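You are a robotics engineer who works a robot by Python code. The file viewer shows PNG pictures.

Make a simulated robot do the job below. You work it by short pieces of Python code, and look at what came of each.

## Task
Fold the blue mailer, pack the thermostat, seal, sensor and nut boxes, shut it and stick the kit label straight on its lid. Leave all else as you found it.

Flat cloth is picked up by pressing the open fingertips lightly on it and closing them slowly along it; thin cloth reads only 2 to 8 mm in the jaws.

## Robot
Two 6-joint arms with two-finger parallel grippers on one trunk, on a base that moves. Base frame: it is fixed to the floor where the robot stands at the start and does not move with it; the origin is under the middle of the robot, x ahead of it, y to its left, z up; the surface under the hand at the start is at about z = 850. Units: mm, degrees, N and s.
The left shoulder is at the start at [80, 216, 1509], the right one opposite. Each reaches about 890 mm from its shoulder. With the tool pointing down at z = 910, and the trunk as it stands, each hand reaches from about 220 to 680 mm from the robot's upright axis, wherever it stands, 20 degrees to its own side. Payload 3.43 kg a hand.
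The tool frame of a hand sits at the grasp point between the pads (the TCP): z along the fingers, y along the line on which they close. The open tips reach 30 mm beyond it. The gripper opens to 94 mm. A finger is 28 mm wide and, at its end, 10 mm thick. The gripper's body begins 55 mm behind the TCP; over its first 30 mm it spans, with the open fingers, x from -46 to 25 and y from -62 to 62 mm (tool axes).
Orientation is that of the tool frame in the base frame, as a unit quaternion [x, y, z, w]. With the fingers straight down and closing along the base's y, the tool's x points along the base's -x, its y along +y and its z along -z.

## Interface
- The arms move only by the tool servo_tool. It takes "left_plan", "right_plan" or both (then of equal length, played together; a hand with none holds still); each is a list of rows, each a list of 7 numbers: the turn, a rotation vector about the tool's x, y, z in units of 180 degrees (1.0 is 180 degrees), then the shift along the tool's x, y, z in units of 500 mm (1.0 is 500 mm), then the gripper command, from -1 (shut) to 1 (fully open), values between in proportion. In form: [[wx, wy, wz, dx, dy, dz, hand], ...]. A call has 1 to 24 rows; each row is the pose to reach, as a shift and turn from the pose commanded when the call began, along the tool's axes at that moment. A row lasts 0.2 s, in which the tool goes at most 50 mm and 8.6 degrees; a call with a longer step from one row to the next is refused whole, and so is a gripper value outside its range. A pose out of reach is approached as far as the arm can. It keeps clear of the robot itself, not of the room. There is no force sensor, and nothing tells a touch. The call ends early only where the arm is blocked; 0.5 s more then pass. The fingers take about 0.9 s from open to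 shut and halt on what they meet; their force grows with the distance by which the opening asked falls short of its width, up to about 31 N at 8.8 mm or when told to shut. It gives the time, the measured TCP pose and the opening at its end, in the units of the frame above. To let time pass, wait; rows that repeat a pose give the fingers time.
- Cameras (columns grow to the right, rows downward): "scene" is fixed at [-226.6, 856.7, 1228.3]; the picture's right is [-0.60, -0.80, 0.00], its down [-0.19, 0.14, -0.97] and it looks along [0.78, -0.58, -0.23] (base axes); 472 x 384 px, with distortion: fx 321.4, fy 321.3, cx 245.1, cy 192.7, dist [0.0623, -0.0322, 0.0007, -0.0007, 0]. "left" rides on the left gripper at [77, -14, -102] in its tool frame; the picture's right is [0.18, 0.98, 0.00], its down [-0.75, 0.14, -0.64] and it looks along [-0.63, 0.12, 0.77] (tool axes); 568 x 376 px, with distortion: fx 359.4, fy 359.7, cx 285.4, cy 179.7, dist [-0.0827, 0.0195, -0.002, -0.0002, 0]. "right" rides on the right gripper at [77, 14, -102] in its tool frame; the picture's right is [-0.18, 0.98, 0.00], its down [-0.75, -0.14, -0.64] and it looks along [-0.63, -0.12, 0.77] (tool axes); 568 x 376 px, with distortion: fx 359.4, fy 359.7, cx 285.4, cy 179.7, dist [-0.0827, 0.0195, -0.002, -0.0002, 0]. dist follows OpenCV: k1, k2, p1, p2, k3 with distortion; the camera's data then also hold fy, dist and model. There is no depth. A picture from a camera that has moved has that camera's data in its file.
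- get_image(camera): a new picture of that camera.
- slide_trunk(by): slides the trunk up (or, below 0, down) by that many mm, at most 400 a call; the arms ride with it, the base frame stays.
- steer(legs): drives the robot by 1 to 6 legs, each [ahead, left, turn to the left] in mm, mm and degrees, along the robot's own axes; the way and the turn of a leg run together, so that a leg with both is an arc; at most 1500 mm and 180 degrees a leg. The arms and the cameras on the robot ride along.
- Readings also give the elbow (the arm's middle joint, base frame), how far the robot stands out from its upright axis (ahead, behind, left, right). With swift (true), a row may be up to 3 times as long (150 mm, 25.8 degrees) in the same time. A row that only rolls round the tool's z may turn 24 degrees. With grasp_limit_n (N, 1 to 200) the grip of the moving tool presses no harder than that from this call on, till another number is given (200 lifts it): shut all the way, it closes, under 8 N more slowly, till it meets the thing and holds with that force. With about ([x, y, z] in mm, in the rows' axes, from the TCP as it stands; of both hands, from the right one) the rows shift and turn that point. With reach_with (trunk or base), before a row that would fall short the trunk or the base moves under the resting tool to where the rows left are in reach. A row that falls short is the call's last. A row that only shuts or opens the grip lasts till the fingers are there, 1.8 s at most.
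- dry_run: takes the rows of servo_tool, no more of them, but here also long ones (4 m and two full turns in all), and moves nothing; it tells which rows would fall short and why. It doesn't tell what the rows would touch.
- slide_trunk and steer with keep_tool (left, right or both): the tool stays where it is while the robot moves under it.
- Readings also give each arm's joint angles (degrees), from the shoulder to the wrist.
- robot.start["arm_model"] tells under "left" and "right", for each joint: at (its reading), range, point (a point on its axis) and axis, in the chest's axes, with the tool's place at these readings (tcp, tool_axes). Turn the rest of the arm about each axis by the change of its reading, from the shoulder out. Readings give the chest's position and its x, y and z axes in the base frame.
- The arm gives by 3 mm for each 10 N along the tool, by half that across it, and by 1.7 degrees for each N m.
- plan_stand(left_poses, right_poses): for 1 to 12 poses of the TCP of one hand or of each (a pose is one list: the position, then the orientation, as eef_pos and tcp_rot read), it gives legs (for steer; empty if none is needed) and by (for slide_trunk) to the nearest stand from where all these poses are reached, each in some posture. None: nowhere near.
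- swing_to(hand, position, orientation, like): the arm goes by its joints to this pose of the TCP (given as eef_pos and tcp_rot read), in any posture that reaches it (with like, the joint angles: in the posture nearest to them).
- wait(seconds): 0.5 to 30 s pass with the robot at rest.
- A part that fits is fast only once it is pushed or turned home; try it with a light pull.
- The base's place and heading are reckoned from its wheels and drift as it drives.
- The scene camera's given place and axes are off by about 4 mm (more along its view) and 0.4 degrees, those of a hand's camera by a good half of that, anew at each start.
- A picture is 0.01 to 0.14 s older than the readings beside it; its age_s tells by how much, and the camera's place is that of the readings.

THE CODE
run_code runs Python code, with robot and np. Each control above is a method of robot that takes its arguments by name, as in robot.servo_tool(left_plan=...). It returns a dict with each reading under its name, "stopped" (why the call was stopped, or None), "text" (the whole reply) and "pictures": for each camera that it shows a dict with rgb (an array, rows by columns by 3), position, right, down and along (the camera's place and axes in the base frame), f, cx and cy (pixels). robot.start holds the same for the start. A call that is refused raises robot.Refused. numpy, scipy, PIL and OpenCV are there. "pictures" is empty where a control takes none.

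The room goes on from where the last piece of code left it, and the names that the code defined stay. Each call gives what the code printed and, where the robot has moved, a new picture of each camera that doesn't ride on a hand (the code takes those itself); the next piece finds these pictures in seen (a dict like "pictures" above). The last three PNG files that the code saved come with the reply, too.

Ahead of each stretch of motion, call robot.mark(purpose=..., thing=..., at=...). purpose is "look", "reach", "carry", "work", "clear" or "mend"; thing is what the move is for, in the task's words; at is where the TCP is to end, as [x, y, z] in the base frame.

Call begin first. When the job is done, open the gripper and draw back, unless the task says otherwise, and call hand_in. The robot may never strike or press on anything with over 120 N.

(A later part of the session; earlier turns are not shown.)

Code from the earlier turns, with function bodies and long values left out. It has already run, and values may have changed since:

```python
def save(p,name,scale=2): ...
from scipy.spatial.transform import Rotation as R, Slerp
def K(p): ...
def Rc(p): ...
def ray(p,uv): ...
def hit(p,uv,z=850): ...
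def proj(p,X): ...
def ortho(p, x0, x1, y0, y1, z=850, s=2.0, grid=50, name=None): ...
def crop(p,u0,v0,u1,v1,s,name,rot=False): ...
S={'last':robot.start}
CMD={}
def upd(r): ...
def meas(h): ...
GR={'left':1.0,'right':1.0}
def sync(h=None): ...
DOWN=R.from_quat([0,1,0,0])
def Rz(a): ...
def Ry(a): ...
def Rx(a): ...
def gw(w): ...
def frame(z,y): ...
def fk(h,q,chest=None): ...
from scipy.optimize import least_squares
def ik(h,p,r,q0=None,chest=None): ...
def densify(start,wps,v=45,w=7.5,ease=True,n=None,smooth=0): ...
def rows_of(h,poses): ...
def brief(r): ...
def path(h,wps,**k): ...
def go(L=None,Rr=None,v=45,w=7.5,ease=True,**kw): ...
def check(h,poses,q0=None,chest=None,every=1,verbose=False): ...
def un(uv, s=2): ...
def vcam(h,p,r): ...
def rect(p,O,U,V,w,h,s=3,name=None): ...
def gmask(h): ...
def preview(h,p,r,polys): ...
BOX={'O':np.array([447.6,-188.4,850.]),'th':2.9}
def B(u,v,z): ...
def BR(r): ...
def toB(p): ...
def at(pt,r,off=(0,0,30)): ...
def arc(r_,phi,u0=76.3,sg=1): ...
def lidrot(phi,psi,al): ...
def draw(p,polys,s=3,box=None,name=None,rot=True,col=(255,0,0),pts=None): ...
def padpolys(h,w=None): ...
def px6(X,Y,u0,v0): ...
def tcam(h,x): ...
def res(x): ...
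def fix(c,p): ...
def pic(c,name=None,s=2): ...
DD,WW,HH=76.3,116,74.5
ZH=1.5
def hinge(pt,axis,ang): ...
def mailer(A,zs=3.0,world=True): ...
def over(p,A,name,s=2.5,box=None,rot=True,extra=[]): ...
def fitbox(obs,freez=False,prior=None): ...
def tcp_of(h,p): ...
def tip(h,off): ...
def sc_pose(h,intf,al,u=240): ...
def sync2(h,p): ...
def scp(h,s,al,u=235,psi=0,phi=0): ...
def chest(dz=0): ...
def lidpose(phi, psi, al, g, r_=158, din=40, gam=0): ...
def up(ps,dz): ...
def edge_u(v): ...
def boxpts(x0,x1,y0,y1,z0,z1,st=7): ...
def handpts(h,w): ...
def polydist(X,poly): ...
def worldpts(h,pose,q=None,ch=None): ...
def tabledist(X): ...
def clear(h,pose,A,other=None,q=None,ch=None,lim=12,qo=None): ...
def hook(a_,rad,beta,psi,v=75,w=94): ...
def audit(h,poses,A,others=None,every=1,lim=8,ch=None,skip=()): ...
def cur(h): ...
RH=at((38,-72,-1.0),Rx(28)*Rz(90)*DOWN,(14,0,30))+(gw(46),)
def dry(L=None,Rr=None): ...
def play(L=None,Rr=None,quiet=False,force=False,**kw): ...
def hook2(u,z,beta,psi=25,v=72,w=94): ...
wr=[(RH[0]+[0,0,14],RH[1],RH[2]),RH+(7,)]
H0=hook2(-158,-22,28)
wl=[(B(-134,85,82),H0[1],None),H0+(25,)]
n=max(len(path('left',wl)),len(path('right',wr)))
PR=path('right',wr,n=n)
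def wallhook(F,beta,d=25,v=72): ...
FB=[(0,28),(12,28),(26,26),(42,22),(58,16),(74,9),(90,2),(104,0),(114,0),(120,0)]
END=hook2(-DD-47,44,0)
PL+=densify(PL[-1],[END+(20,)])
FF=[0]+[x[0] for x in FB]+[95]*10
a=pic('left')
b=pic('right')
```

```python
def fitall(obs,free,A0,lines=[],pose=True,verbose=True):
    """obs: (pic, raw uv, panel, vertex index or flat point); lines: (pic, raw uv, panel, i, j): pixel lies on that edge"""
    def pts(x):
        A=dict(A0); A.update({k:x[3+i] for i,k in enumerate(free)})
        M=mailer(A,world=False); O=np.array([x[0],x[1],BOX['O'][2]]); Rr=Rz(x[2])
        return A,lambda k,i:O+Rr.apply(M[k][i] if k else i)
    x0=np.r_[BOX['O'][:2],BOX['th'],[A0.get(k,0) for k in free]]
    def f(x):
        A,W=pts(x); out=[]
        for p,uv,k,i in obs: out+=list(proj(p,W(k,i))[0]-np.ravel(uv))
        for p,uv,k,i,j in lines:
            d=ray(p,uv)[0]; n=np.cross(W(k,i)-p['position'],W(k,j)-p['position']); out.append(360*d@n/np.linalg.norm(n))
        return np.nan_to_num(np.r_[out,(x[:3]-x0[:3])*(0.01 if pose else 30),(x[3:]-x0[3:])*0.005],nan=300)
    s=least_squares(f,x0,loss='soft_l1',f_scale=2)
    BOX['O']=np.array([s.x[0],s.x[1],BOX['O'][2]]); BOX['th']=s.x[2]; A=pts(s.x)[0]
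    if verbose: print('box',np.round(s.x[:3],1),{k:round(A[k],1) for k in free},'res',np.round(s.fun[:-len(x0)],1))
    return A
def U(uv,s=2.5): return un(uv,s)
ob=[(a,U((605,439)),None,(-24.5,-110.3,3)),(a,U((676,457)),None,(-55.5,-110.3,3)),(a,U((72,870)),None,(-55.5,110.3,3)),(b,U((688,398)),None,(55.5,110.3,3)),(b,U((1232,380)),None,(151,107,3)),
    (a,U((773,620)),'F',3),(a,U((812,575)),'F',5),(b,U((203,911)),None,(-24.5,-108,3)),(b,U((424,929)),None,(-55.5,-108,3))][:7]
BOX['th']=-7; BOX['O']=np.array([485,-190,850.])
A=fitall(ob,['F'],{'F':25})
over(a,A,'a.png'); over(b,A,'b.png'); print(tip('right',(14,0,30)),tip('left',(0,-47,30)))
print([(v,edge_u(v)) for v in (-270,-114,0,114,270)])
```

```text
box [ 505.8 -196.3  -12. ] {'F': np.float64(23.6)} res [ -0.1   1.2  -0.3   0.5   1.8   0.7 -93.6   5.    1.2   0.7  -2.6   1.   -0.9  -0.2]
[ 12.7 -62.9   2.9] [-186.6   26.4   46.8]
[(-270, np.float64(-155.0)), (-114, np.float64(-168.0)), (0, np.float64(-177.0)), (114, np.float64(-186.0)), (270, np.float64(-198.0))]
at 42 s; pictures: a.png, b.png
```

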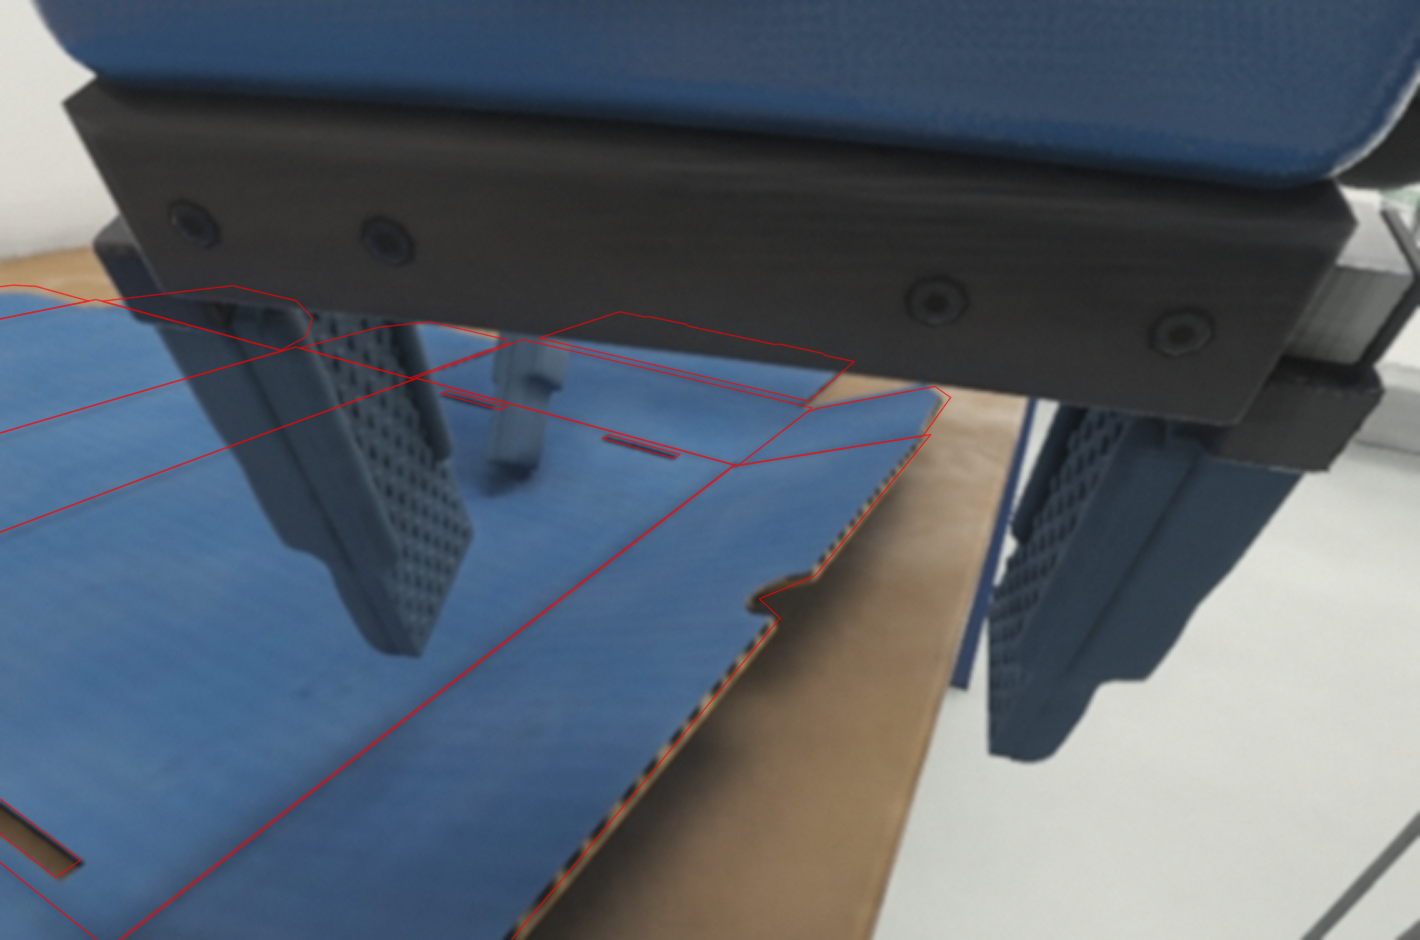

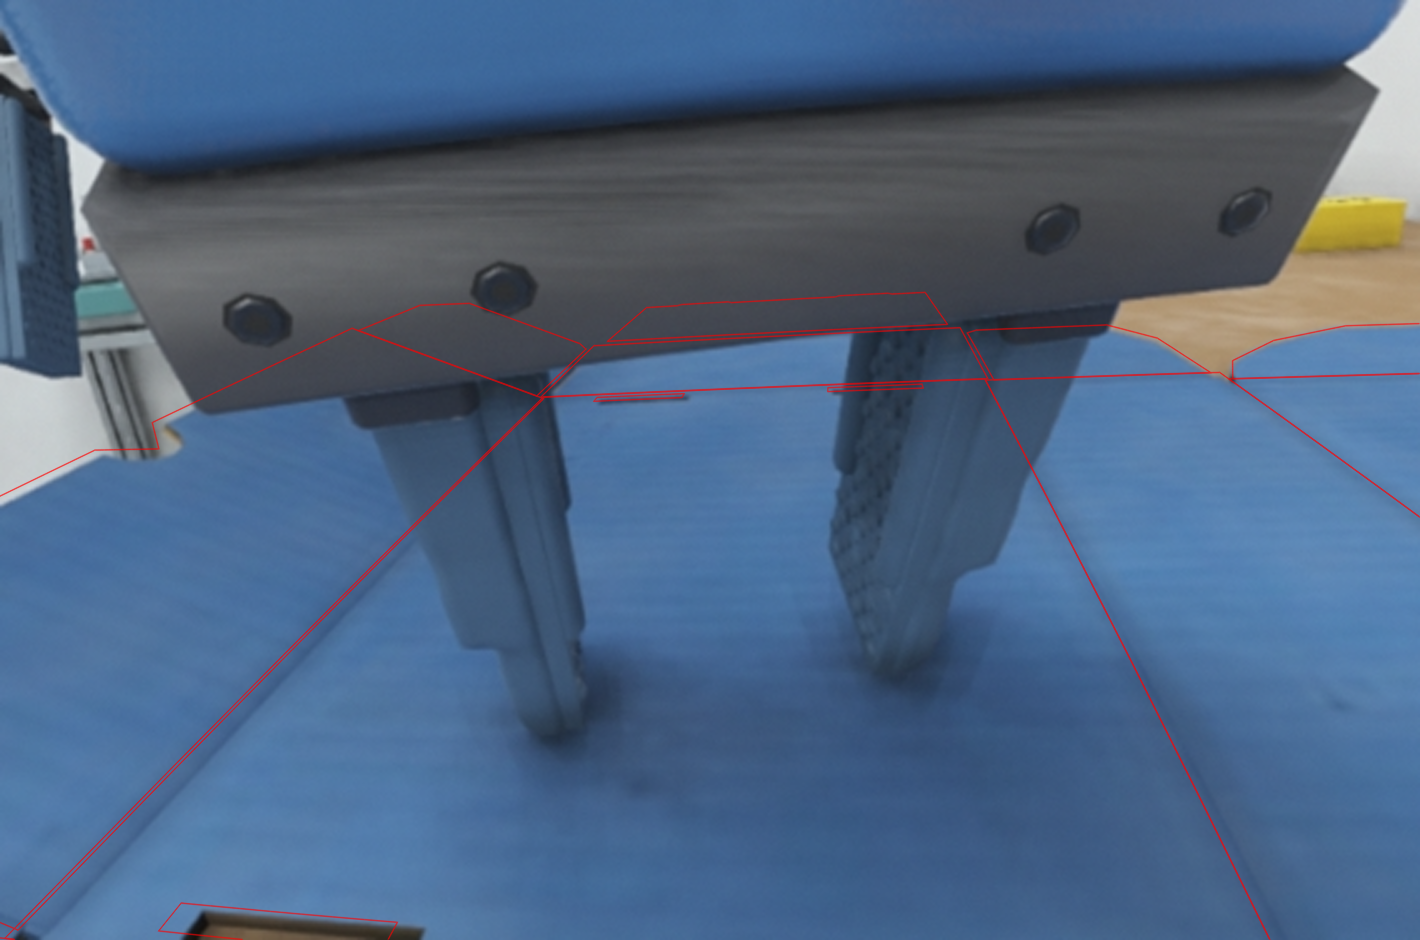

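```python
def fw(F,rad,w,psi=25,v=60,lift=0):
    f=np.radians(F)
    return at((-DD-rad*np.cos(f),v,1.5+lift+rad*np.sin(f)),Ry(F-90)*Rx(-psi)*Rz(-90)*DOWN,(0,0,30))+(gw(w),)
ch=chest(138)
W1=fw(42,100,48,v=83); W2=fw(40,49,48)
wl=[(CMD['left'][0]+[-22,8,14],Slerp([0,1],R.concatenate([CMD['left'][1],W1[1]]))(0.45),None),W1,W2+(20,)]
PL=path('left',wl)
audit('left',PL,{'F':23.6},cur('right'),ch=ch,lim=6)
PF=[fw(F,49,0,lift=2) for F in np.arange(40,129,8)]
audit('left',PF,lambda i:{'F':40+8*i},None,ch=ch,skip=('f--F','f+-F'))
```

```text
l 8 [-153.   84.   69.]  ['f--F 1']
   l 9 [-141.   77.   57.]  ['f--F 2']
   l 10 [-135.   73.   50.]  ['f--F 3', 'f--table 4']
left 11 rows, ik 0.0 min [ -12.  -34.    0.   96.   24.  -79. -150.] max [  8. -18.   0. 113.  59. -38. -77.] step 17.0
left 12 rows, ik 0.0 min [  -9.  -28.    0.   27.   24. -106. -149.] max [ -2.  36.   0. 103.  59. -38. -86.] step 26.0
at 42 s; pictures: none, as the robot has not moved
```

```python
W1=fw(40,100,50,v=83); W2=fw(40,49,48)
robot.mark(purpose='mend',thing='front wall of the mailer',at=W2[0].tolist())
r=robot.slide_trunk(by=138,keep_tool='both'); upd(r); brief(r)
sync('left')
wl=[(CMD['left'][0]+[-22,8,14],Slerp([0,1],R.concatenate([CMD['left'][1],W1[1]]))(0.45),None),W1,W2+(20,)]
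PL=path('left',wl); play(PL)
a=pic('left'); b=pic('right'); over(a,{'F':23.6},'a.png',extra=padpolys('left')); over(b,{'F':23.6},'b.png');
```

```text
t=44.3 stop=None
 l [ 373.6 -113.1  923. ] w=94.1 err=[-0.8  0.7  1.8] 0.3deg q=[-12. -16.   0. 106.  24. -82. -74.]
 r [ 504.9 -262.   886. ] w=46.4 err=[ 1.2 -1.8  3.9] 0.3deg q=[ -8.   9.   0.  72.  28. -81. -93.]
dry: every row is in reach 
t=47.2 stop=None
 l [389.  -97.  901.5] w=48.4 err=[-0.1  0.2  1. ] 0.5deg q=[  -2.  -28.    0.   97.   59.  -38. -149.]
 r [ 504.9 -261.9  886. ] w=46.4 err=[ 1.2 -1.7  3.9] 0.3deg q=[ -8.   9.   0.  72.  28. -81. -93.]
at 47 s; pictures: scene, a.png, b.png
```

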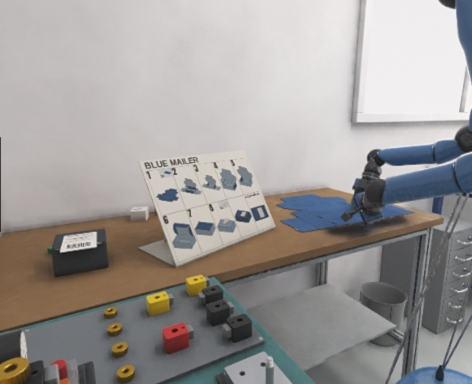

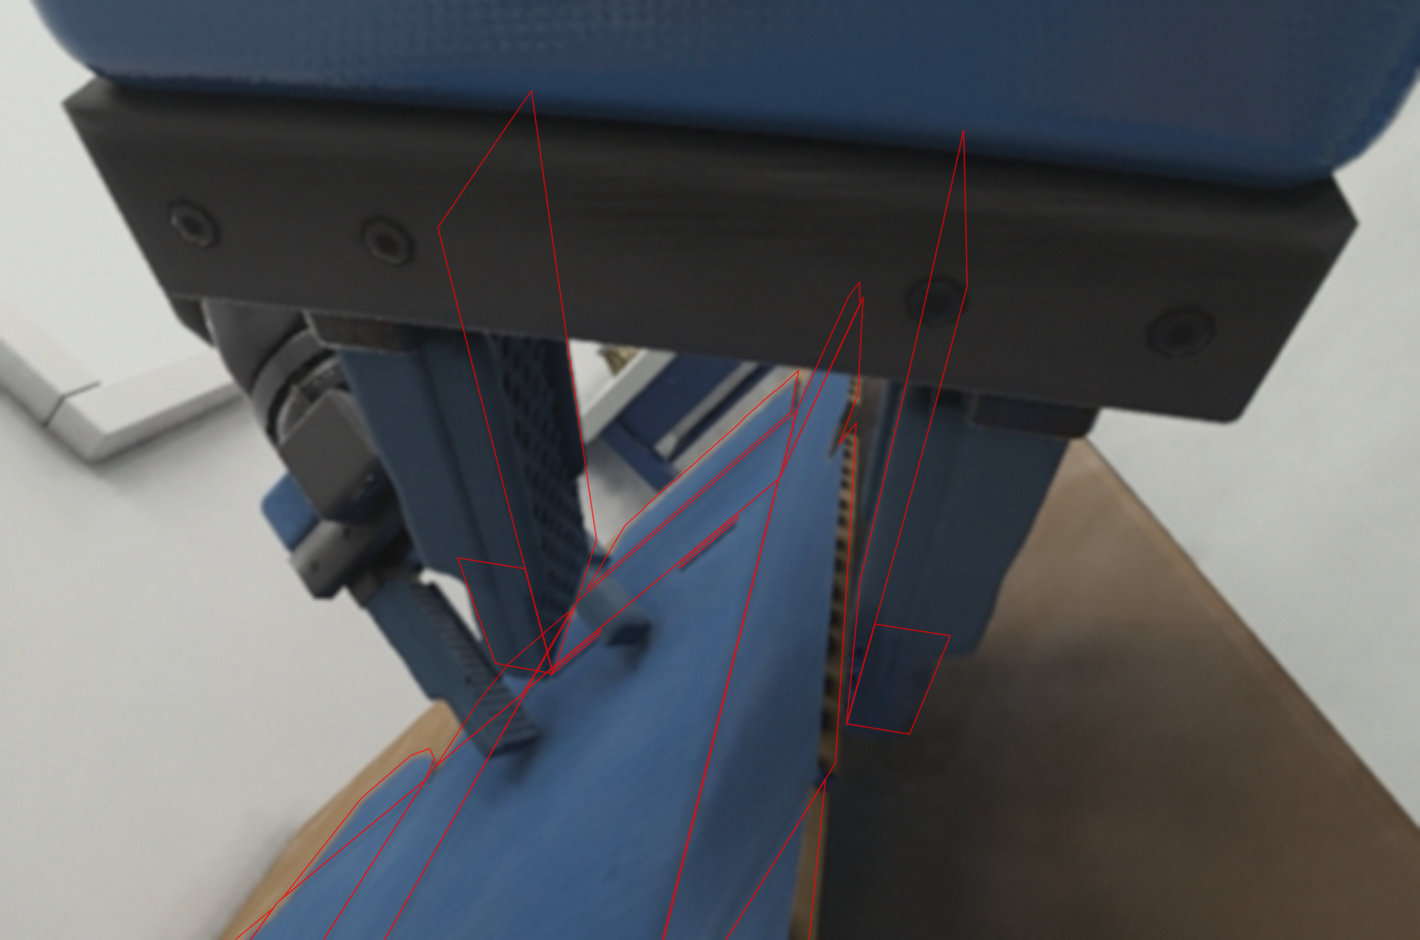

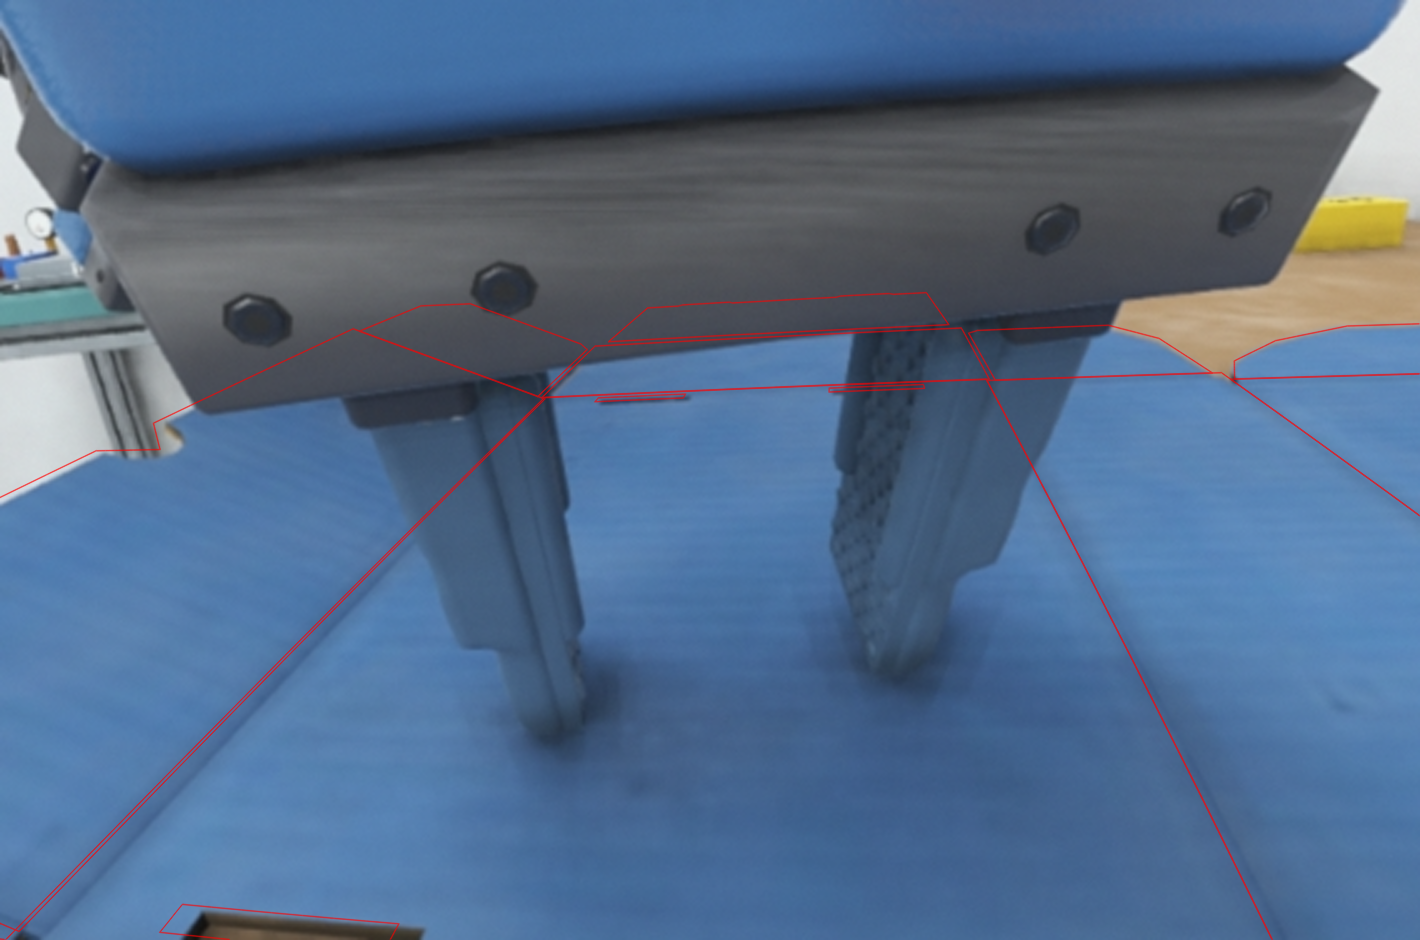

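```python
O_old=BOX['O'].copy()
robot.mark(purpose='work',thing='front wall of the mailer',at=fw(90,42,0)[0].tolist())
p_=fw(41,42,0)
play([(fw(41,46,24)[0],p_[1],gw(24)),(p_[0],p_[1],-1),(p_[0],p_[1],-1)])
PF=[]
Fs=[45,52,60,68,76,84,92,100,108,116,122,126,126,121,113,105,97,92,90]
for i,F in enumerate(Fs):
    k=np.clip((i-1)/10,0,1); BOX['O']=O_old+k*np.array([-30,8,0])
    PF.append(fw(F,42,0,lift=2.5 if i>1 else 0.5)[:2]+(-1,))
RW=at((150,-260,130),Rz(-15)*Rx(60)*DOWN)+(1.0,)
PR=path('right',[(CMD['right'][0]+[0,-12,30],None,None),(B(70,-190,125),Slerp([0,1],R.concatenate([CMD['right'][1],RW[1]]))(0.4),None),RW])
audit('left',PF,lambda i:{'F':Fs[i]},PR,skip=('f--F','f+-F')); audit('right',PR,lambda i:{'F':Fs[min(i,len(Fs)-1)]},PF); dry(PF,PR)
```

```text
dry: every row is in reach 
t=48.4 stop=None
 l [394.9 -99.2 898.1] w=6.6 err=[-0.2 -0.7  1.2] 0.5deg q=[  -3.  -26.    0.   96.   58.  -38. -148.]
 r [ 505.2 -261.7  886. ] w=46.4 err=[ 1.5 -1.5  3.9] 0.3deg q=[ -8.   9.   0.  72.  28. -81. -93.]
left 19 rows, ik 0.0 min [  -9.  -25.    0.   51.   25. -109. -137.] max [ -4.  23.   0. 103.  49. -42. -84.] step 13.0
right 18 rows, ik 0.0 min [  -6.    8.    0.   70.   28. -103.  -93.] max [ 34.  15.   0.  81.  59. -85.  -9.] step 6.0
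dry: every row is in reach
at 48 s; pictures: scene
```

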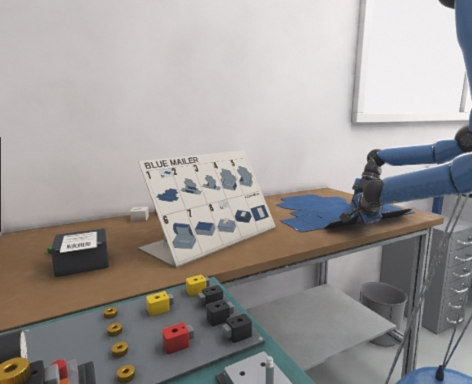

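```python
a=pic('left','a.png',2.5); b=pic('right','b.png',2)
print(S['last']['text'])
```

```text
time: 48.4
left_eef_pos: [394.9, -99.2, 898.1]
left_tcp_rot: [0.746, 0.488, 0.103, 0.442]
left_gripper_width: 6.6
left_joint angles: [-2.7, -26.4, 0.0, 95.6, 57.6, -38.5, -147.5]
left_elbow: [-4.8, 30.3, 1164.8]
right_eef_pos: [505.2, -261.7, 886.0]
right_tcp_rot: [0.718, -0.653, -0.179, -0.164]
right_gripper_width: 46.4
right_joint angles: [-7.5, 9.0, 0.0, 71.7, 28.5, -81.1, -93.1]
right_elbow: [207.9, -393.8, 1156.6]
left joints allow a turn about the tool's z of: [20.0, -320.0]
trunk travel left (down, up): [-838.0, 2.0]
robot x, y, heading: [36.5, -192.0, -0.4]
stands out: [522.0, 374.0, 338.0, 338.0]
chest position: [37.0, -188.7, 1506.7]
chest axes: [[1.0, -0.0096, 0.0003], [0.0096, 1.0, -0.0002], [-0.0003, 0.0002, 1.0]]
at 48 s; pictures: a.png, b.png
```

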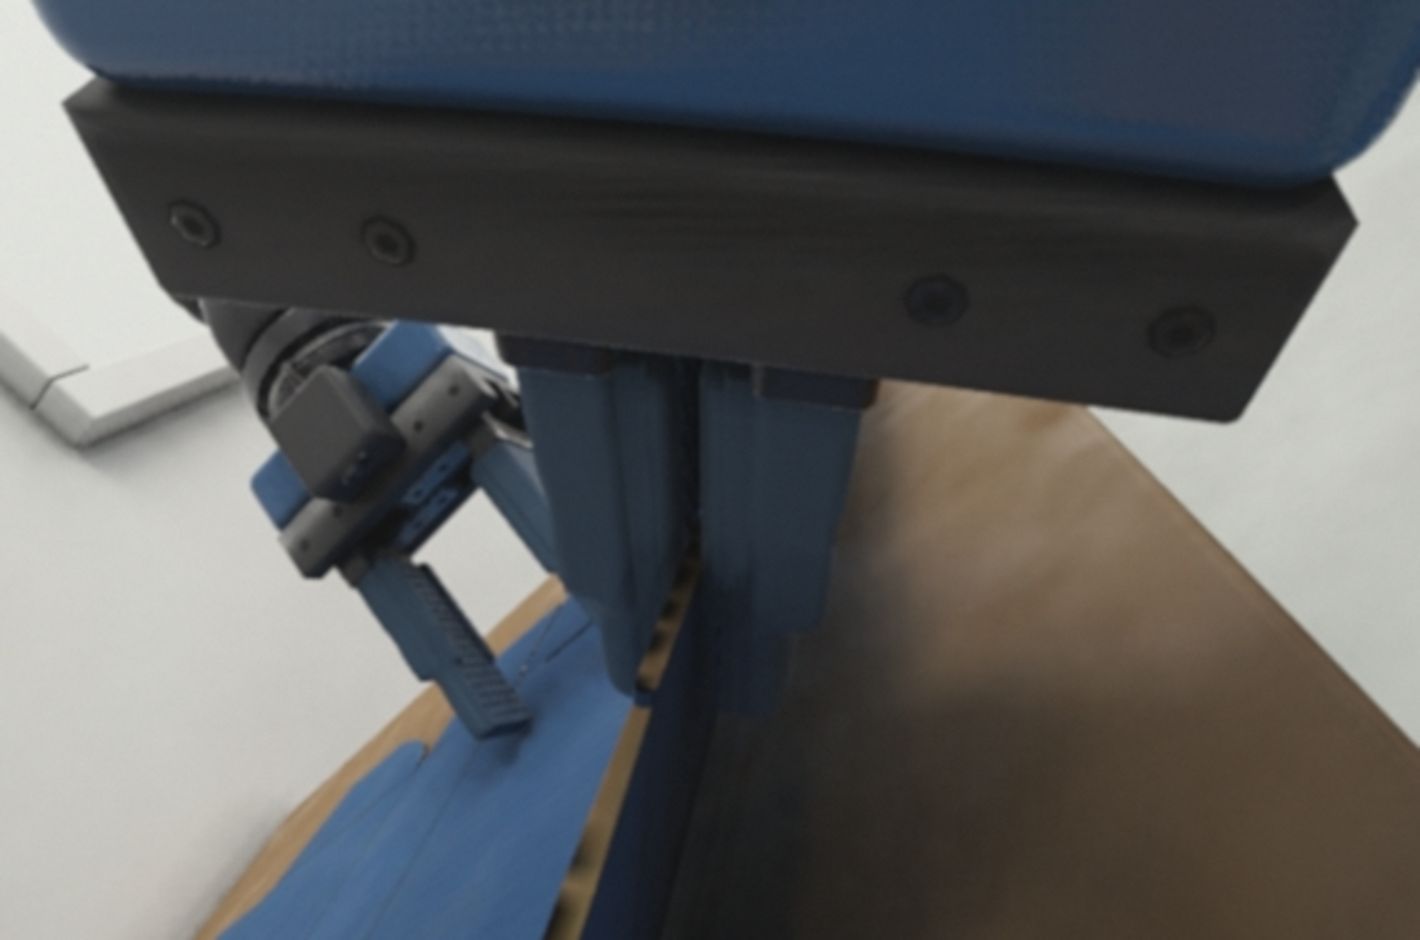

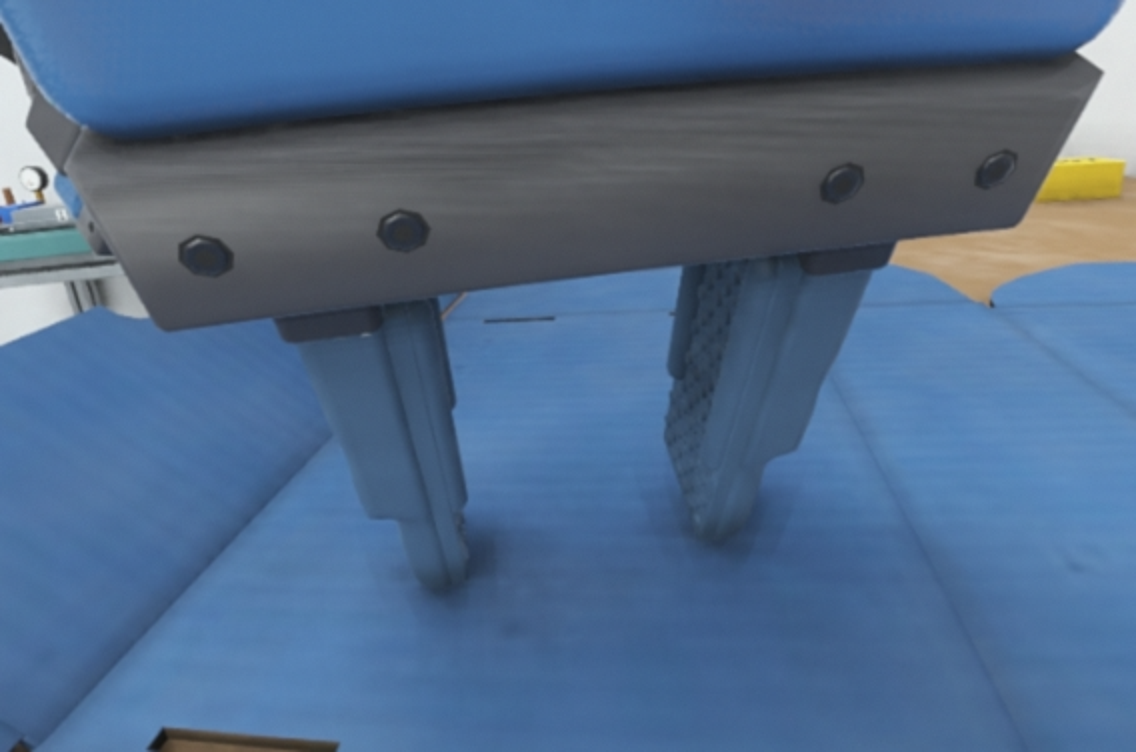

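```python
robot.mark(purpose='work',thing='front wall of the mailer',at=PF[-1][0].tolist())
play(PF,PR)
a=pic('left'); b=pic('right'); over(a,{'F':90},'a.png'); over(b,{'F':90},'b.png');
```

```text
dry: every row is in reach 
t=52.5 stop=None
 l [ 416.  -101.2  923.9] w=6.6 err=[-0.2  0.2  0.7] 0.3deg q=[ -7.  -6.   0.  97.  25. -93. -94.]
 r [ 557.5 -498.8  995.7] w=91.8 err=[ 0.8 -1.9  0.7] 0.4deg q=[ 34.  14.   0.  70.  59. -94.  -8.]
at 53 s; pictures: scene, a.png, b.png
```

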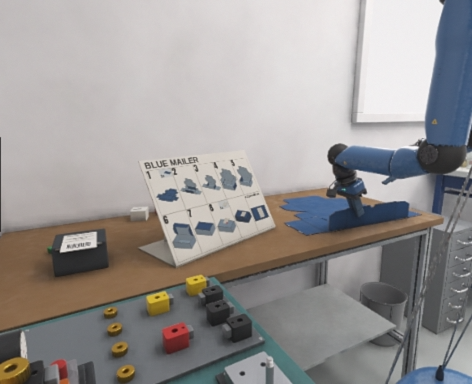

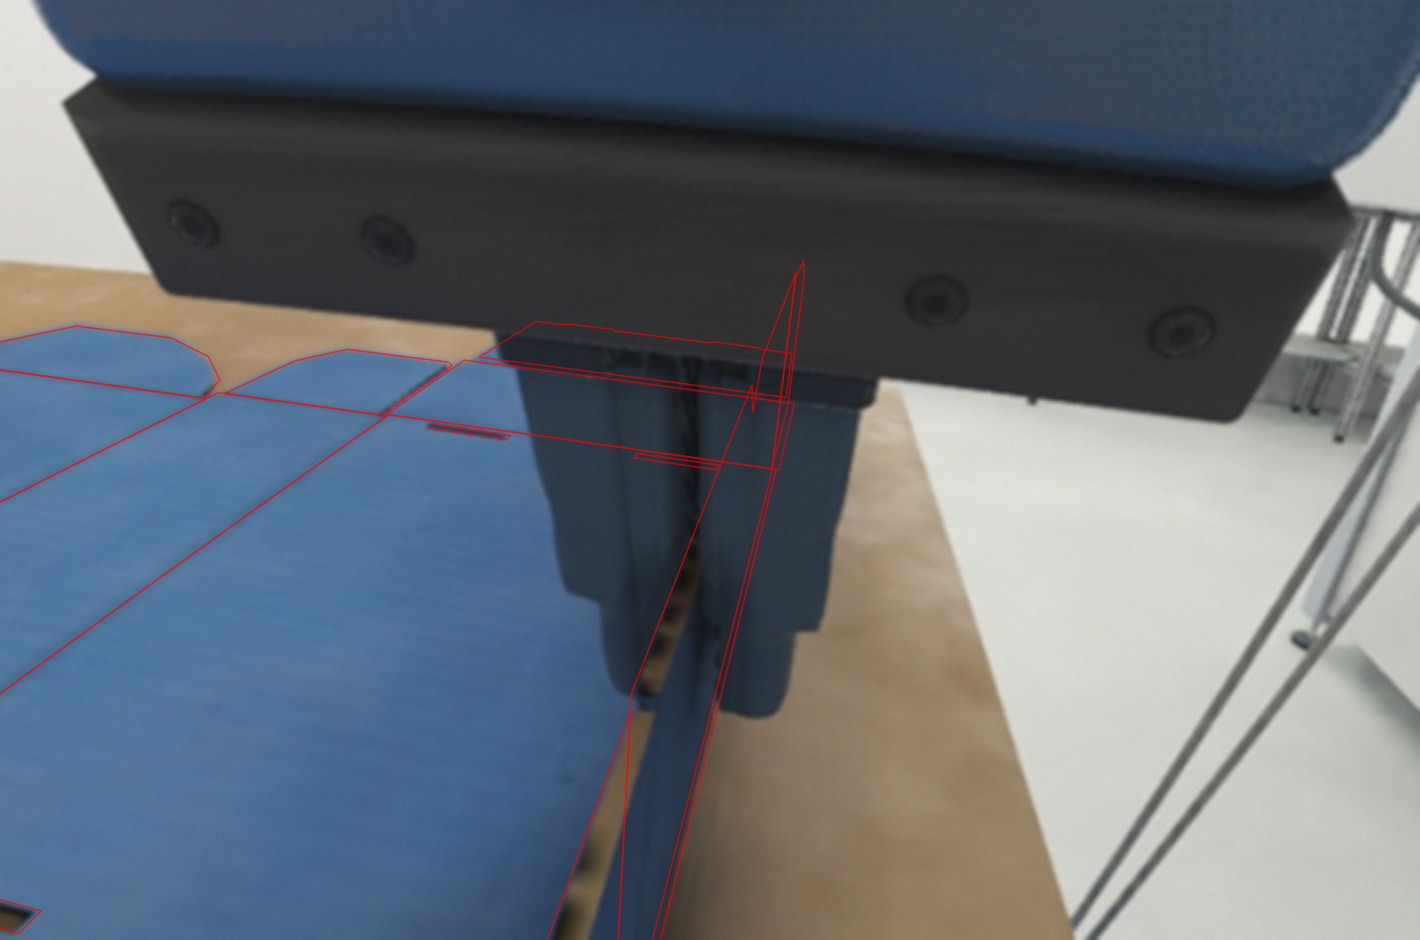

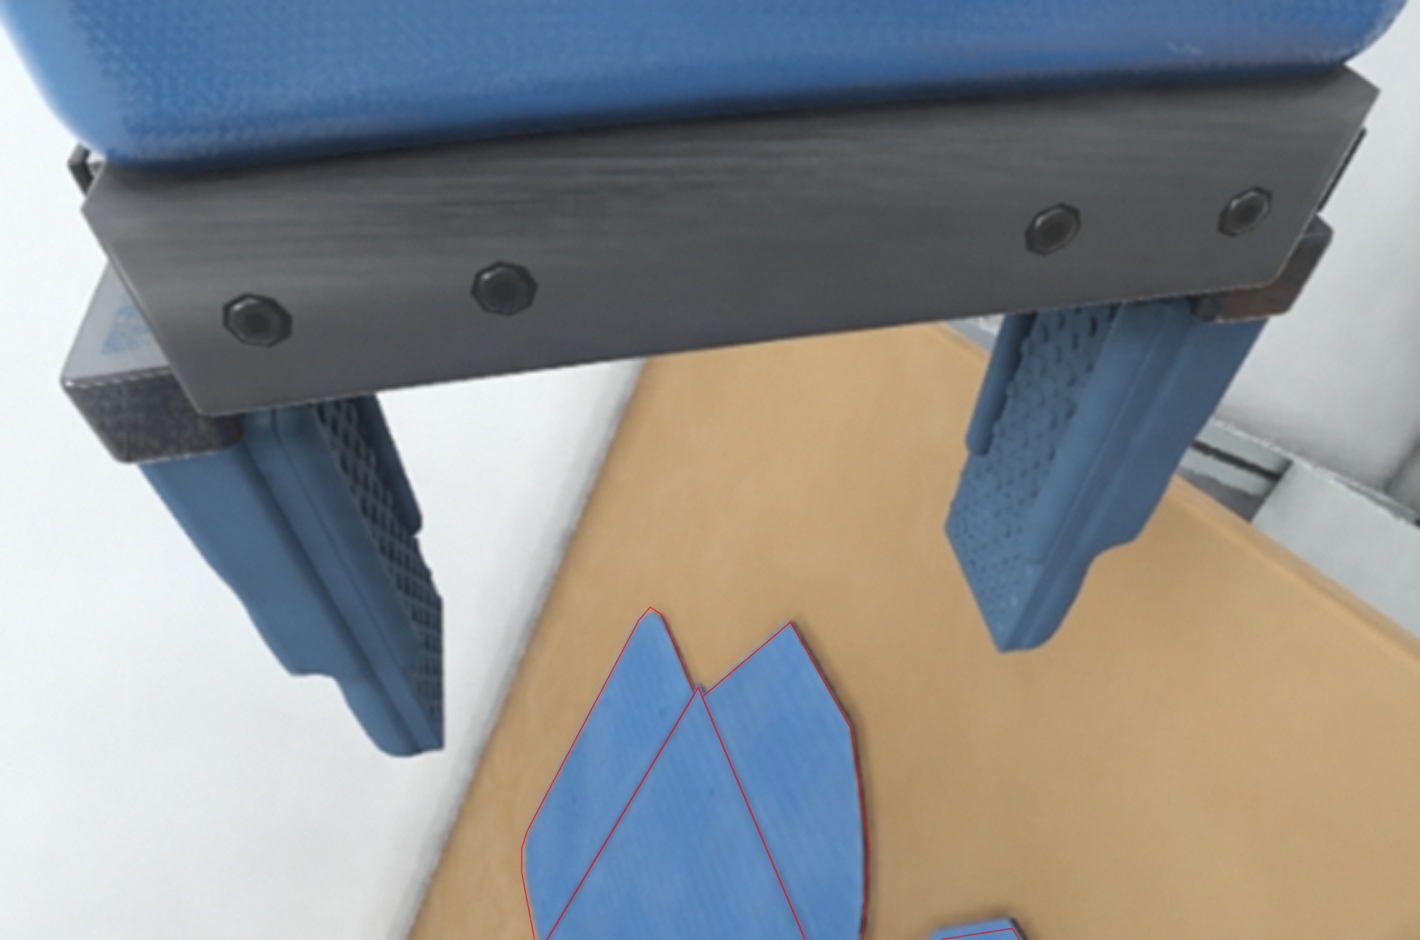

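```python
BOX['pit']=0.; BOX['lift']=0.
def BT(X):
    X=np.array(X,float); c=np.array([-DD,0,ZH])
    return BOX['O']+Rz(BOX['th']).apply(c+[0,0,BOX['lift']]+Ry(-BOX['pit']).apply(X-c))
def B(u,v,z): return BT([u,v,z])
def BR(r): return Rz(BOX['th'])*Ry(-BOX['pit'])*r
def toB(p):
    c=np.array([-DD,0,ZH]); return Ry(BOX['pit']).apply(Rz(-BOX['th']).apply(np.array(p)-BOX['O'])-c-[0,0,BOX['lift']])+c
_m0=mailer
def mailer(A,zs=3.0,world=True):
    o=_m0(A,zs,False); return {k:BT(v) for k,v in o.items()} if world else o
BOXnow={k:np.copy(v) for k,v in BOX.items()}
def setbox(**k):
    for n,v in k.items(): BOX[n]=np.array(v,float) if n=='O' else float(v)
def flappose(phi,lid=0,psi=0,al=90,w=0,u=236,din=38):
    # tips din mm inside the right lid flap's edge; back wall at phi, lid crease at lid
    u1,z1=arc(74.5,phi); d=u-150.8; f=np.radians(phi+lid)
    return at((u1+d*np.cos(f),-170.7+din,z1+d*np.sin(f)),Ry(-(phi+lid))*Rz(psi)*Rx(al)*DOWN)+(gw(w),)
for O,th,lift,dz in [((440,-180,850),-6,120,0),((440,-175,850),-8,80,-80)]:
    setbox(O=O,th=th,lift=lift); print(O,th,lift,dz); q=None
    for psi in (0,-10):
      for phi in (-20,0,30,60,90,110,126):
        ps=flappose(phi,psi=psi); q,e=ik('right',ps[0],ps[1],q,chest(dz)); print('  ',psi,phi,np.round(ps[0]),np.round(q),round(e))
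    for F in (90,64): print('  L',F,ik('left',*fw(F,42,0)[:2],chest=chest(dz)))
setbox(**BOXnow)
```

```text
(440, -180, 850) -6 120 0
   0 -20 [ 648. -365.  917.] [ 17.  36.   0.  13.  80. -83. -22.] 80
   0 0 [ 658. -366.  972.] [ 17.  40.   0.  12.  81. -88. -38.] 57
   0 30 [ 636. -364. 1051.] [ 18.  43.   0.  12.  83. -98. -65.] 8
   0 60 [ 578. -358. 1110.] [  19.   20.    0.   65.   89. -103.  -66.] 0
   0 90 [ 499. -350. 1131.] [  22.    6.    0.   88.   91. -106.  -87.] 0
   0 110 [ 445. -344. 1122.] [  24.   -3.    0.   95.   91. -109. -107.] 0
   0 126 [ 406. -340. 1101.] [  27.   -8.    0.   97.   90. -111. -127.] 0
   -10 -20 [ 643. -365.  919.] [ 17.  35.   0.  12.  85. -78. -23.] 55
   -10 0 [ 653. -365.  972.] [ 17.  38.   0.  12.  88. -84. -40.] 37
   -10 30 [ 632. -363. 1049.] [ 18.  39.   0.  15.  92. -96. -65.] 0
   -10 60 [ 576. -357. 1105.] [  19.   17.    0.   61.   97. -100.  -70.] 0
   -10 90 [ 499. -349. 1126.] [  21.    6.    0.   79.   99. -106.  -92.] 0
   -10 110 [ 446. -344. 1117.] [  23.    0.    0.   85.   98. -111. -111.] 0
   -10 126 [ 409. -340. 1096.] [  24.   -4.    0.   87.   96. -115. -130.] 2
  L 90 (array([  -8. ,  -12.8,    0. ,  124.1,   26.4, -108.2,  -78.4]), np.float64(4.2442346948897395e-13))
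  L 64 (array([ -9.9, -32.9,   0. , 132.8,  24.1, -73.6, -92.9]), np.float64(3.987409978432109e-13))
(440, -175, 850) -8 80 -80
   0 -20 [ 642. -368.  877.] [ 18.  38.   0.  12.  82. -87. -20.] 53
   0 0 [ 651. -369.  932.] [ 18.  41.   0.  12.  83. -92. -37.] 31
   0 30 [ 630. -366. 1011.] [  18.   31.    0.   43.   87. -100.  -47.] 0
   0 60 [ 572. -358. 1070.] [  19.   16.    0.   77.   91. -102.  -57.] 0
   0 90 [ 493. -347. 1091.] [  22.    4.    0.   97.   93. -104.  -79.] 0
   0 110 [ 439. -339. 1082.] [  24.   -5.    0.  105.   93. -107. -100.] 0
   0 126 [ 400. -334. 1061.] [  27.  -11.    0.  107.   92. -109. -120.] 0
   -10 -20 [ 637. -366.  879.] [ 18.  36.   0.  12.  86. -83. -21.] 28
   -10 0 [ 646. -368.  932.] [ 18.  39.   0.  12.  89. -88. -38.] 11
   -10 30 [ 625. -365. 1009.] [ 18.  24.   0.  50.  94. -93. -45.] 0
   -10 60 [ 569. -357. 1065.] [ 19.  13.   0.  75.  98. -97. -61.] 0
   -10 90 [ 493. -346. 1086.] [  21.    3.    0.   90.  101. -103.  -84.] 0
   -10 110 [ 441. -339. 1077.] [  23.   -3.    0.   96.  101. -108. -104.] 0
   -10 126 [ 403. -334. 1056.] [  24.   -7.    0.   97.   99. -113. -123.] 0
  L 90 (array([  -6.5,  -10.7,    0. ,  129.3,   28.1, -115. ,  -77.9]), np.float64(4.8773430644814555))
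  L 64 (array([ -5.6, -31.1,   0. , 139.1,  26. , -83.6, -95. ]), np.float64(3.4088590988394575e-11))
at 53 s; pictures: none, as the robot has not moved
```

```python
setbox(O=(442,-180,850),th=-6,lift=75)
T1=fw(72,42,0)[:2]+(-1,)
PL=path('left',[T1+(20,)],w=5)
robot.mark(purpose='carry',thing='blue mailer',at=T1[0].tolist())
play(PL)
a=pic('left'); b=pic('right'); s=pic('scene')
A={'F':72}
over(a,A,'a.png',2); over(b,A,'b.png',2); over(s,A,'c.png',s=7,box=(255,130,435,260),rot=False);
```

```text
dry: every row is in reach 
t=54.8 stop=None
 l [352.1 -97.5 993.2] w=6.6 err=[-0.4  0.   0.9] 0.4deg q=[ -8. -27.   0. 124.  25. -79. -92.]
 r [ 557.7 -498.   995.6] w=91.8 err=[ 1.  -1.1  0.6] 0.4deg q=[ 34.  14.   0.  70.  59. -94.  -8.]
at 55 s; pictures: scene, a.png, b.png, c.png
```

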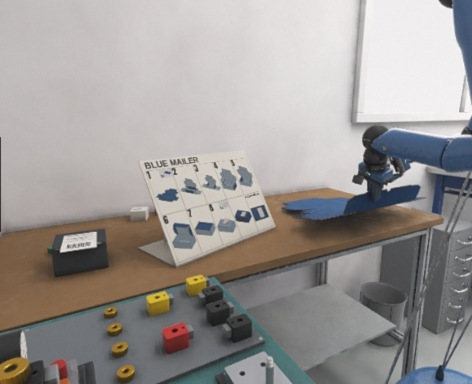

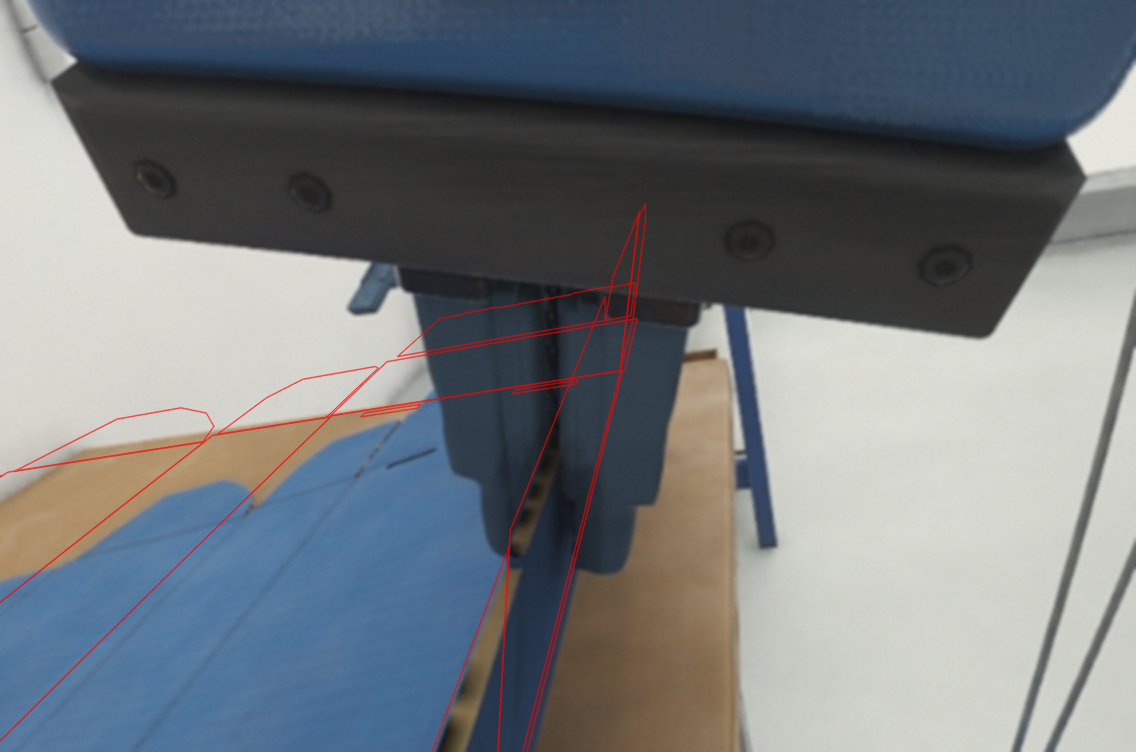

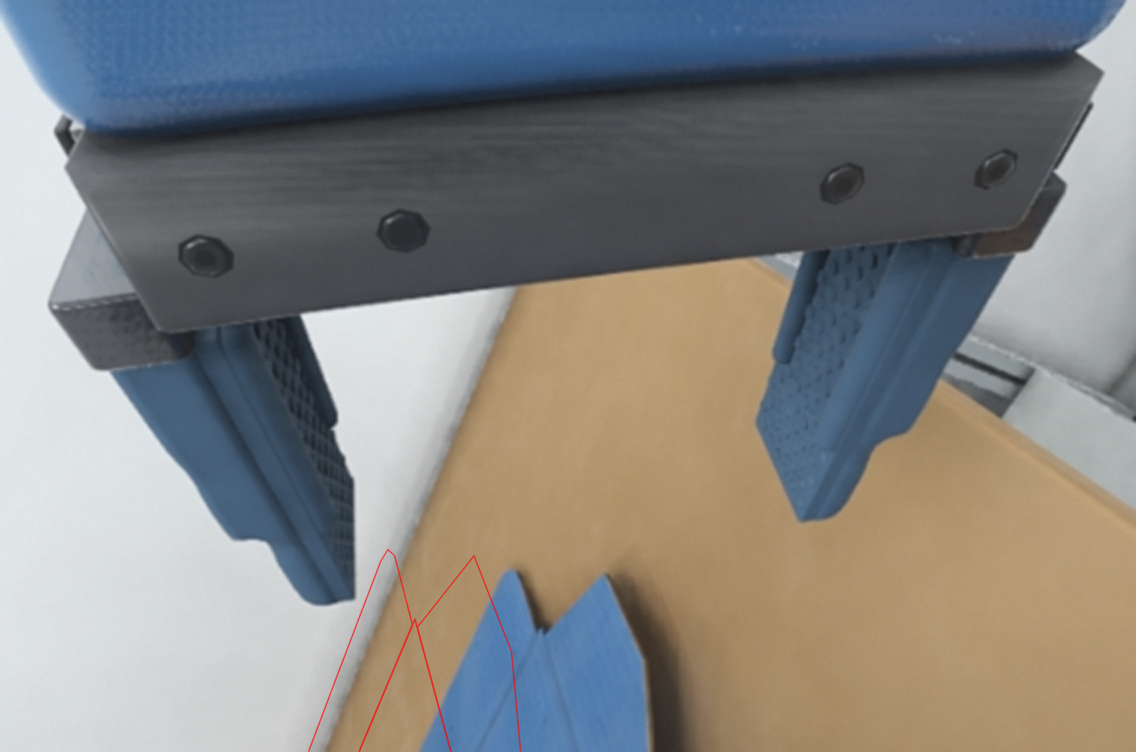

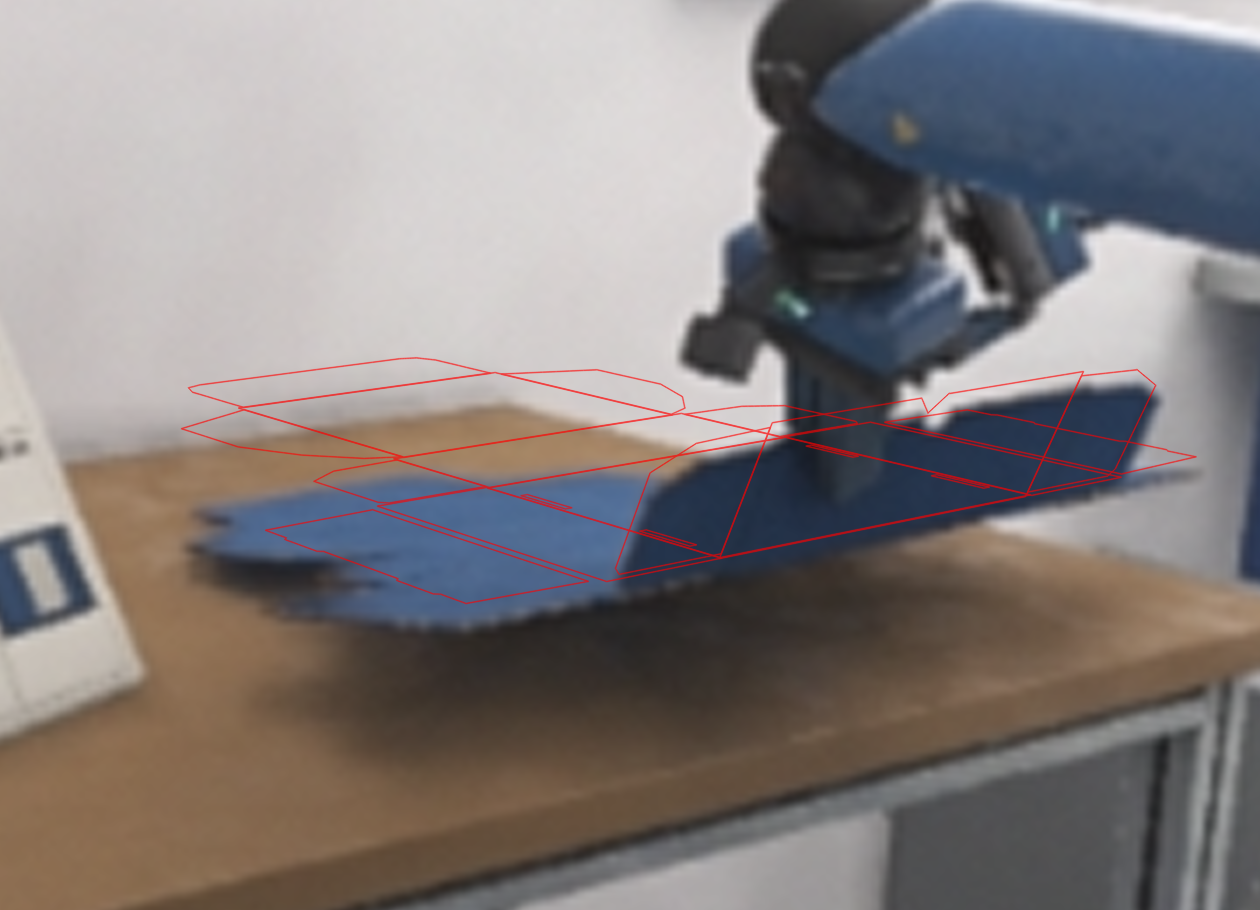

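```python
def fitall(obs,free,A0,lines=[],verbose=True,pri={}):
    """free: names among x,y,th,lift,pit and crease angles"""
    def getv(k): return BOX['O'][0] if k=='x' else BOX['O'][1] if k=='y' else BOX[k] if k in BOX else A0.get(k,0)
    x0=np.array([getv(k) for k in free],float)
    def apply(x):
        A=dict(A0)
        for k,v in zip(free,x):
            if k=='x': BOX['O']=np.array([v,BOX['O'][1],BOX['O'][2]])
            elif k=='y': BOX['O']=np.array([BOX['O'][0],v,BOX['O'][2]])
            elif k in BOX: BOX[k]=float(v)
            else: A[k]=float(v)
        return A
    def f(x):
        M=mailer(apply(x)); W=lambda k,i: M[k][i] if k else BT(i); out=[]
        for p,uv,k,i in obs: out+=list(proj(p,W(k,i))[0]-np.ravel(uv))
        for p,uv,k,i,j in lines:
            d=ray(p,uv)[0]; n=np.cross(W(k,i)-p['position'],W(k,j)-p['position']); out.append(360*d@n/np.linalg.norm(n))
        return np.nan_to_num(np.r_[out,(x-x0)*np.array([1/pri.get(k,200) for k in free])],nan=300)
    s=least_squares(f,x0,loss='soft_l1',f_scale=2); A=apply(s.x)
    if verbose: print({k:round(float(v),1) for k,v in zip(free,s.x)},'res',np.round(s.fun[:-len(x0)],1))
    return A
ob=[(a,U((388,466),2),None,(55.5,-110.3,3)),(a,U((434,451),2),None,(24.5,-110.3,3)),(a,U((248,513),2),'Lid',0),(a,U((357,474),2),None,(78,-115.5,3)),
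    (b,U((606,574),2),'FlR',4),(b,U((644,660),2),'FlR',3),(b,U((542,629),2),'Lid',3),(b,U((513,570),2),'Tuck',6)]
A=fitall(ob,['x','y','th','lift','pit','Bk','Lid','Tuck','FlR'],{'F':60,'Bk':3,'Lid':3},pri={'x':1,'y':1,'th':.3,'lift':1,'FlR':3,'Tuck':3})
A['F']=72+BOX['pit']; M=mailer(A); print(M['FlR'],M['Tuck'][4],M['eBR'])
over(a,A,'a.png',2); over(b,A,'b.png',2);
```

```text
{'x': 442.5, 'y': -180.7, 'th': -6.0, 'lift': 74.7, 'pit': -13.4, 'Bk': 4.0, 'Lid': 0.7, 'Tuck': 0.6, 'FlR': -0.7} res [ 0.4 -0.3 -1.3  1.9  1.1 -0.9 -0.3 -0.4 -0.3  0.1  0.4 -0.7  0.3 -1.  -0.3  1.7]
[[ 577.5 -302.5  880.1]
 [ 583.1 -324.3  878.6]
 [ 604.  -351.6  874.7]
 [ 635.5 -373.4  869.3]
 [ 688.6 -379.   861.2]
 [ 717.1 -317.3  858.7]] [ 809.8 -134.   848.3] [[ 505.1 -302.4  892. ]
 [ 498.  -369.5  892. ]
 [ 501.5 -373.9  891.3]
 [ 551.5 -379.2  883. ]
 [ 565.8 -356.6  881. ]
 [ 572.8 -309.6  880.7]]
at 55 s; pictures: a.png, b.png
```

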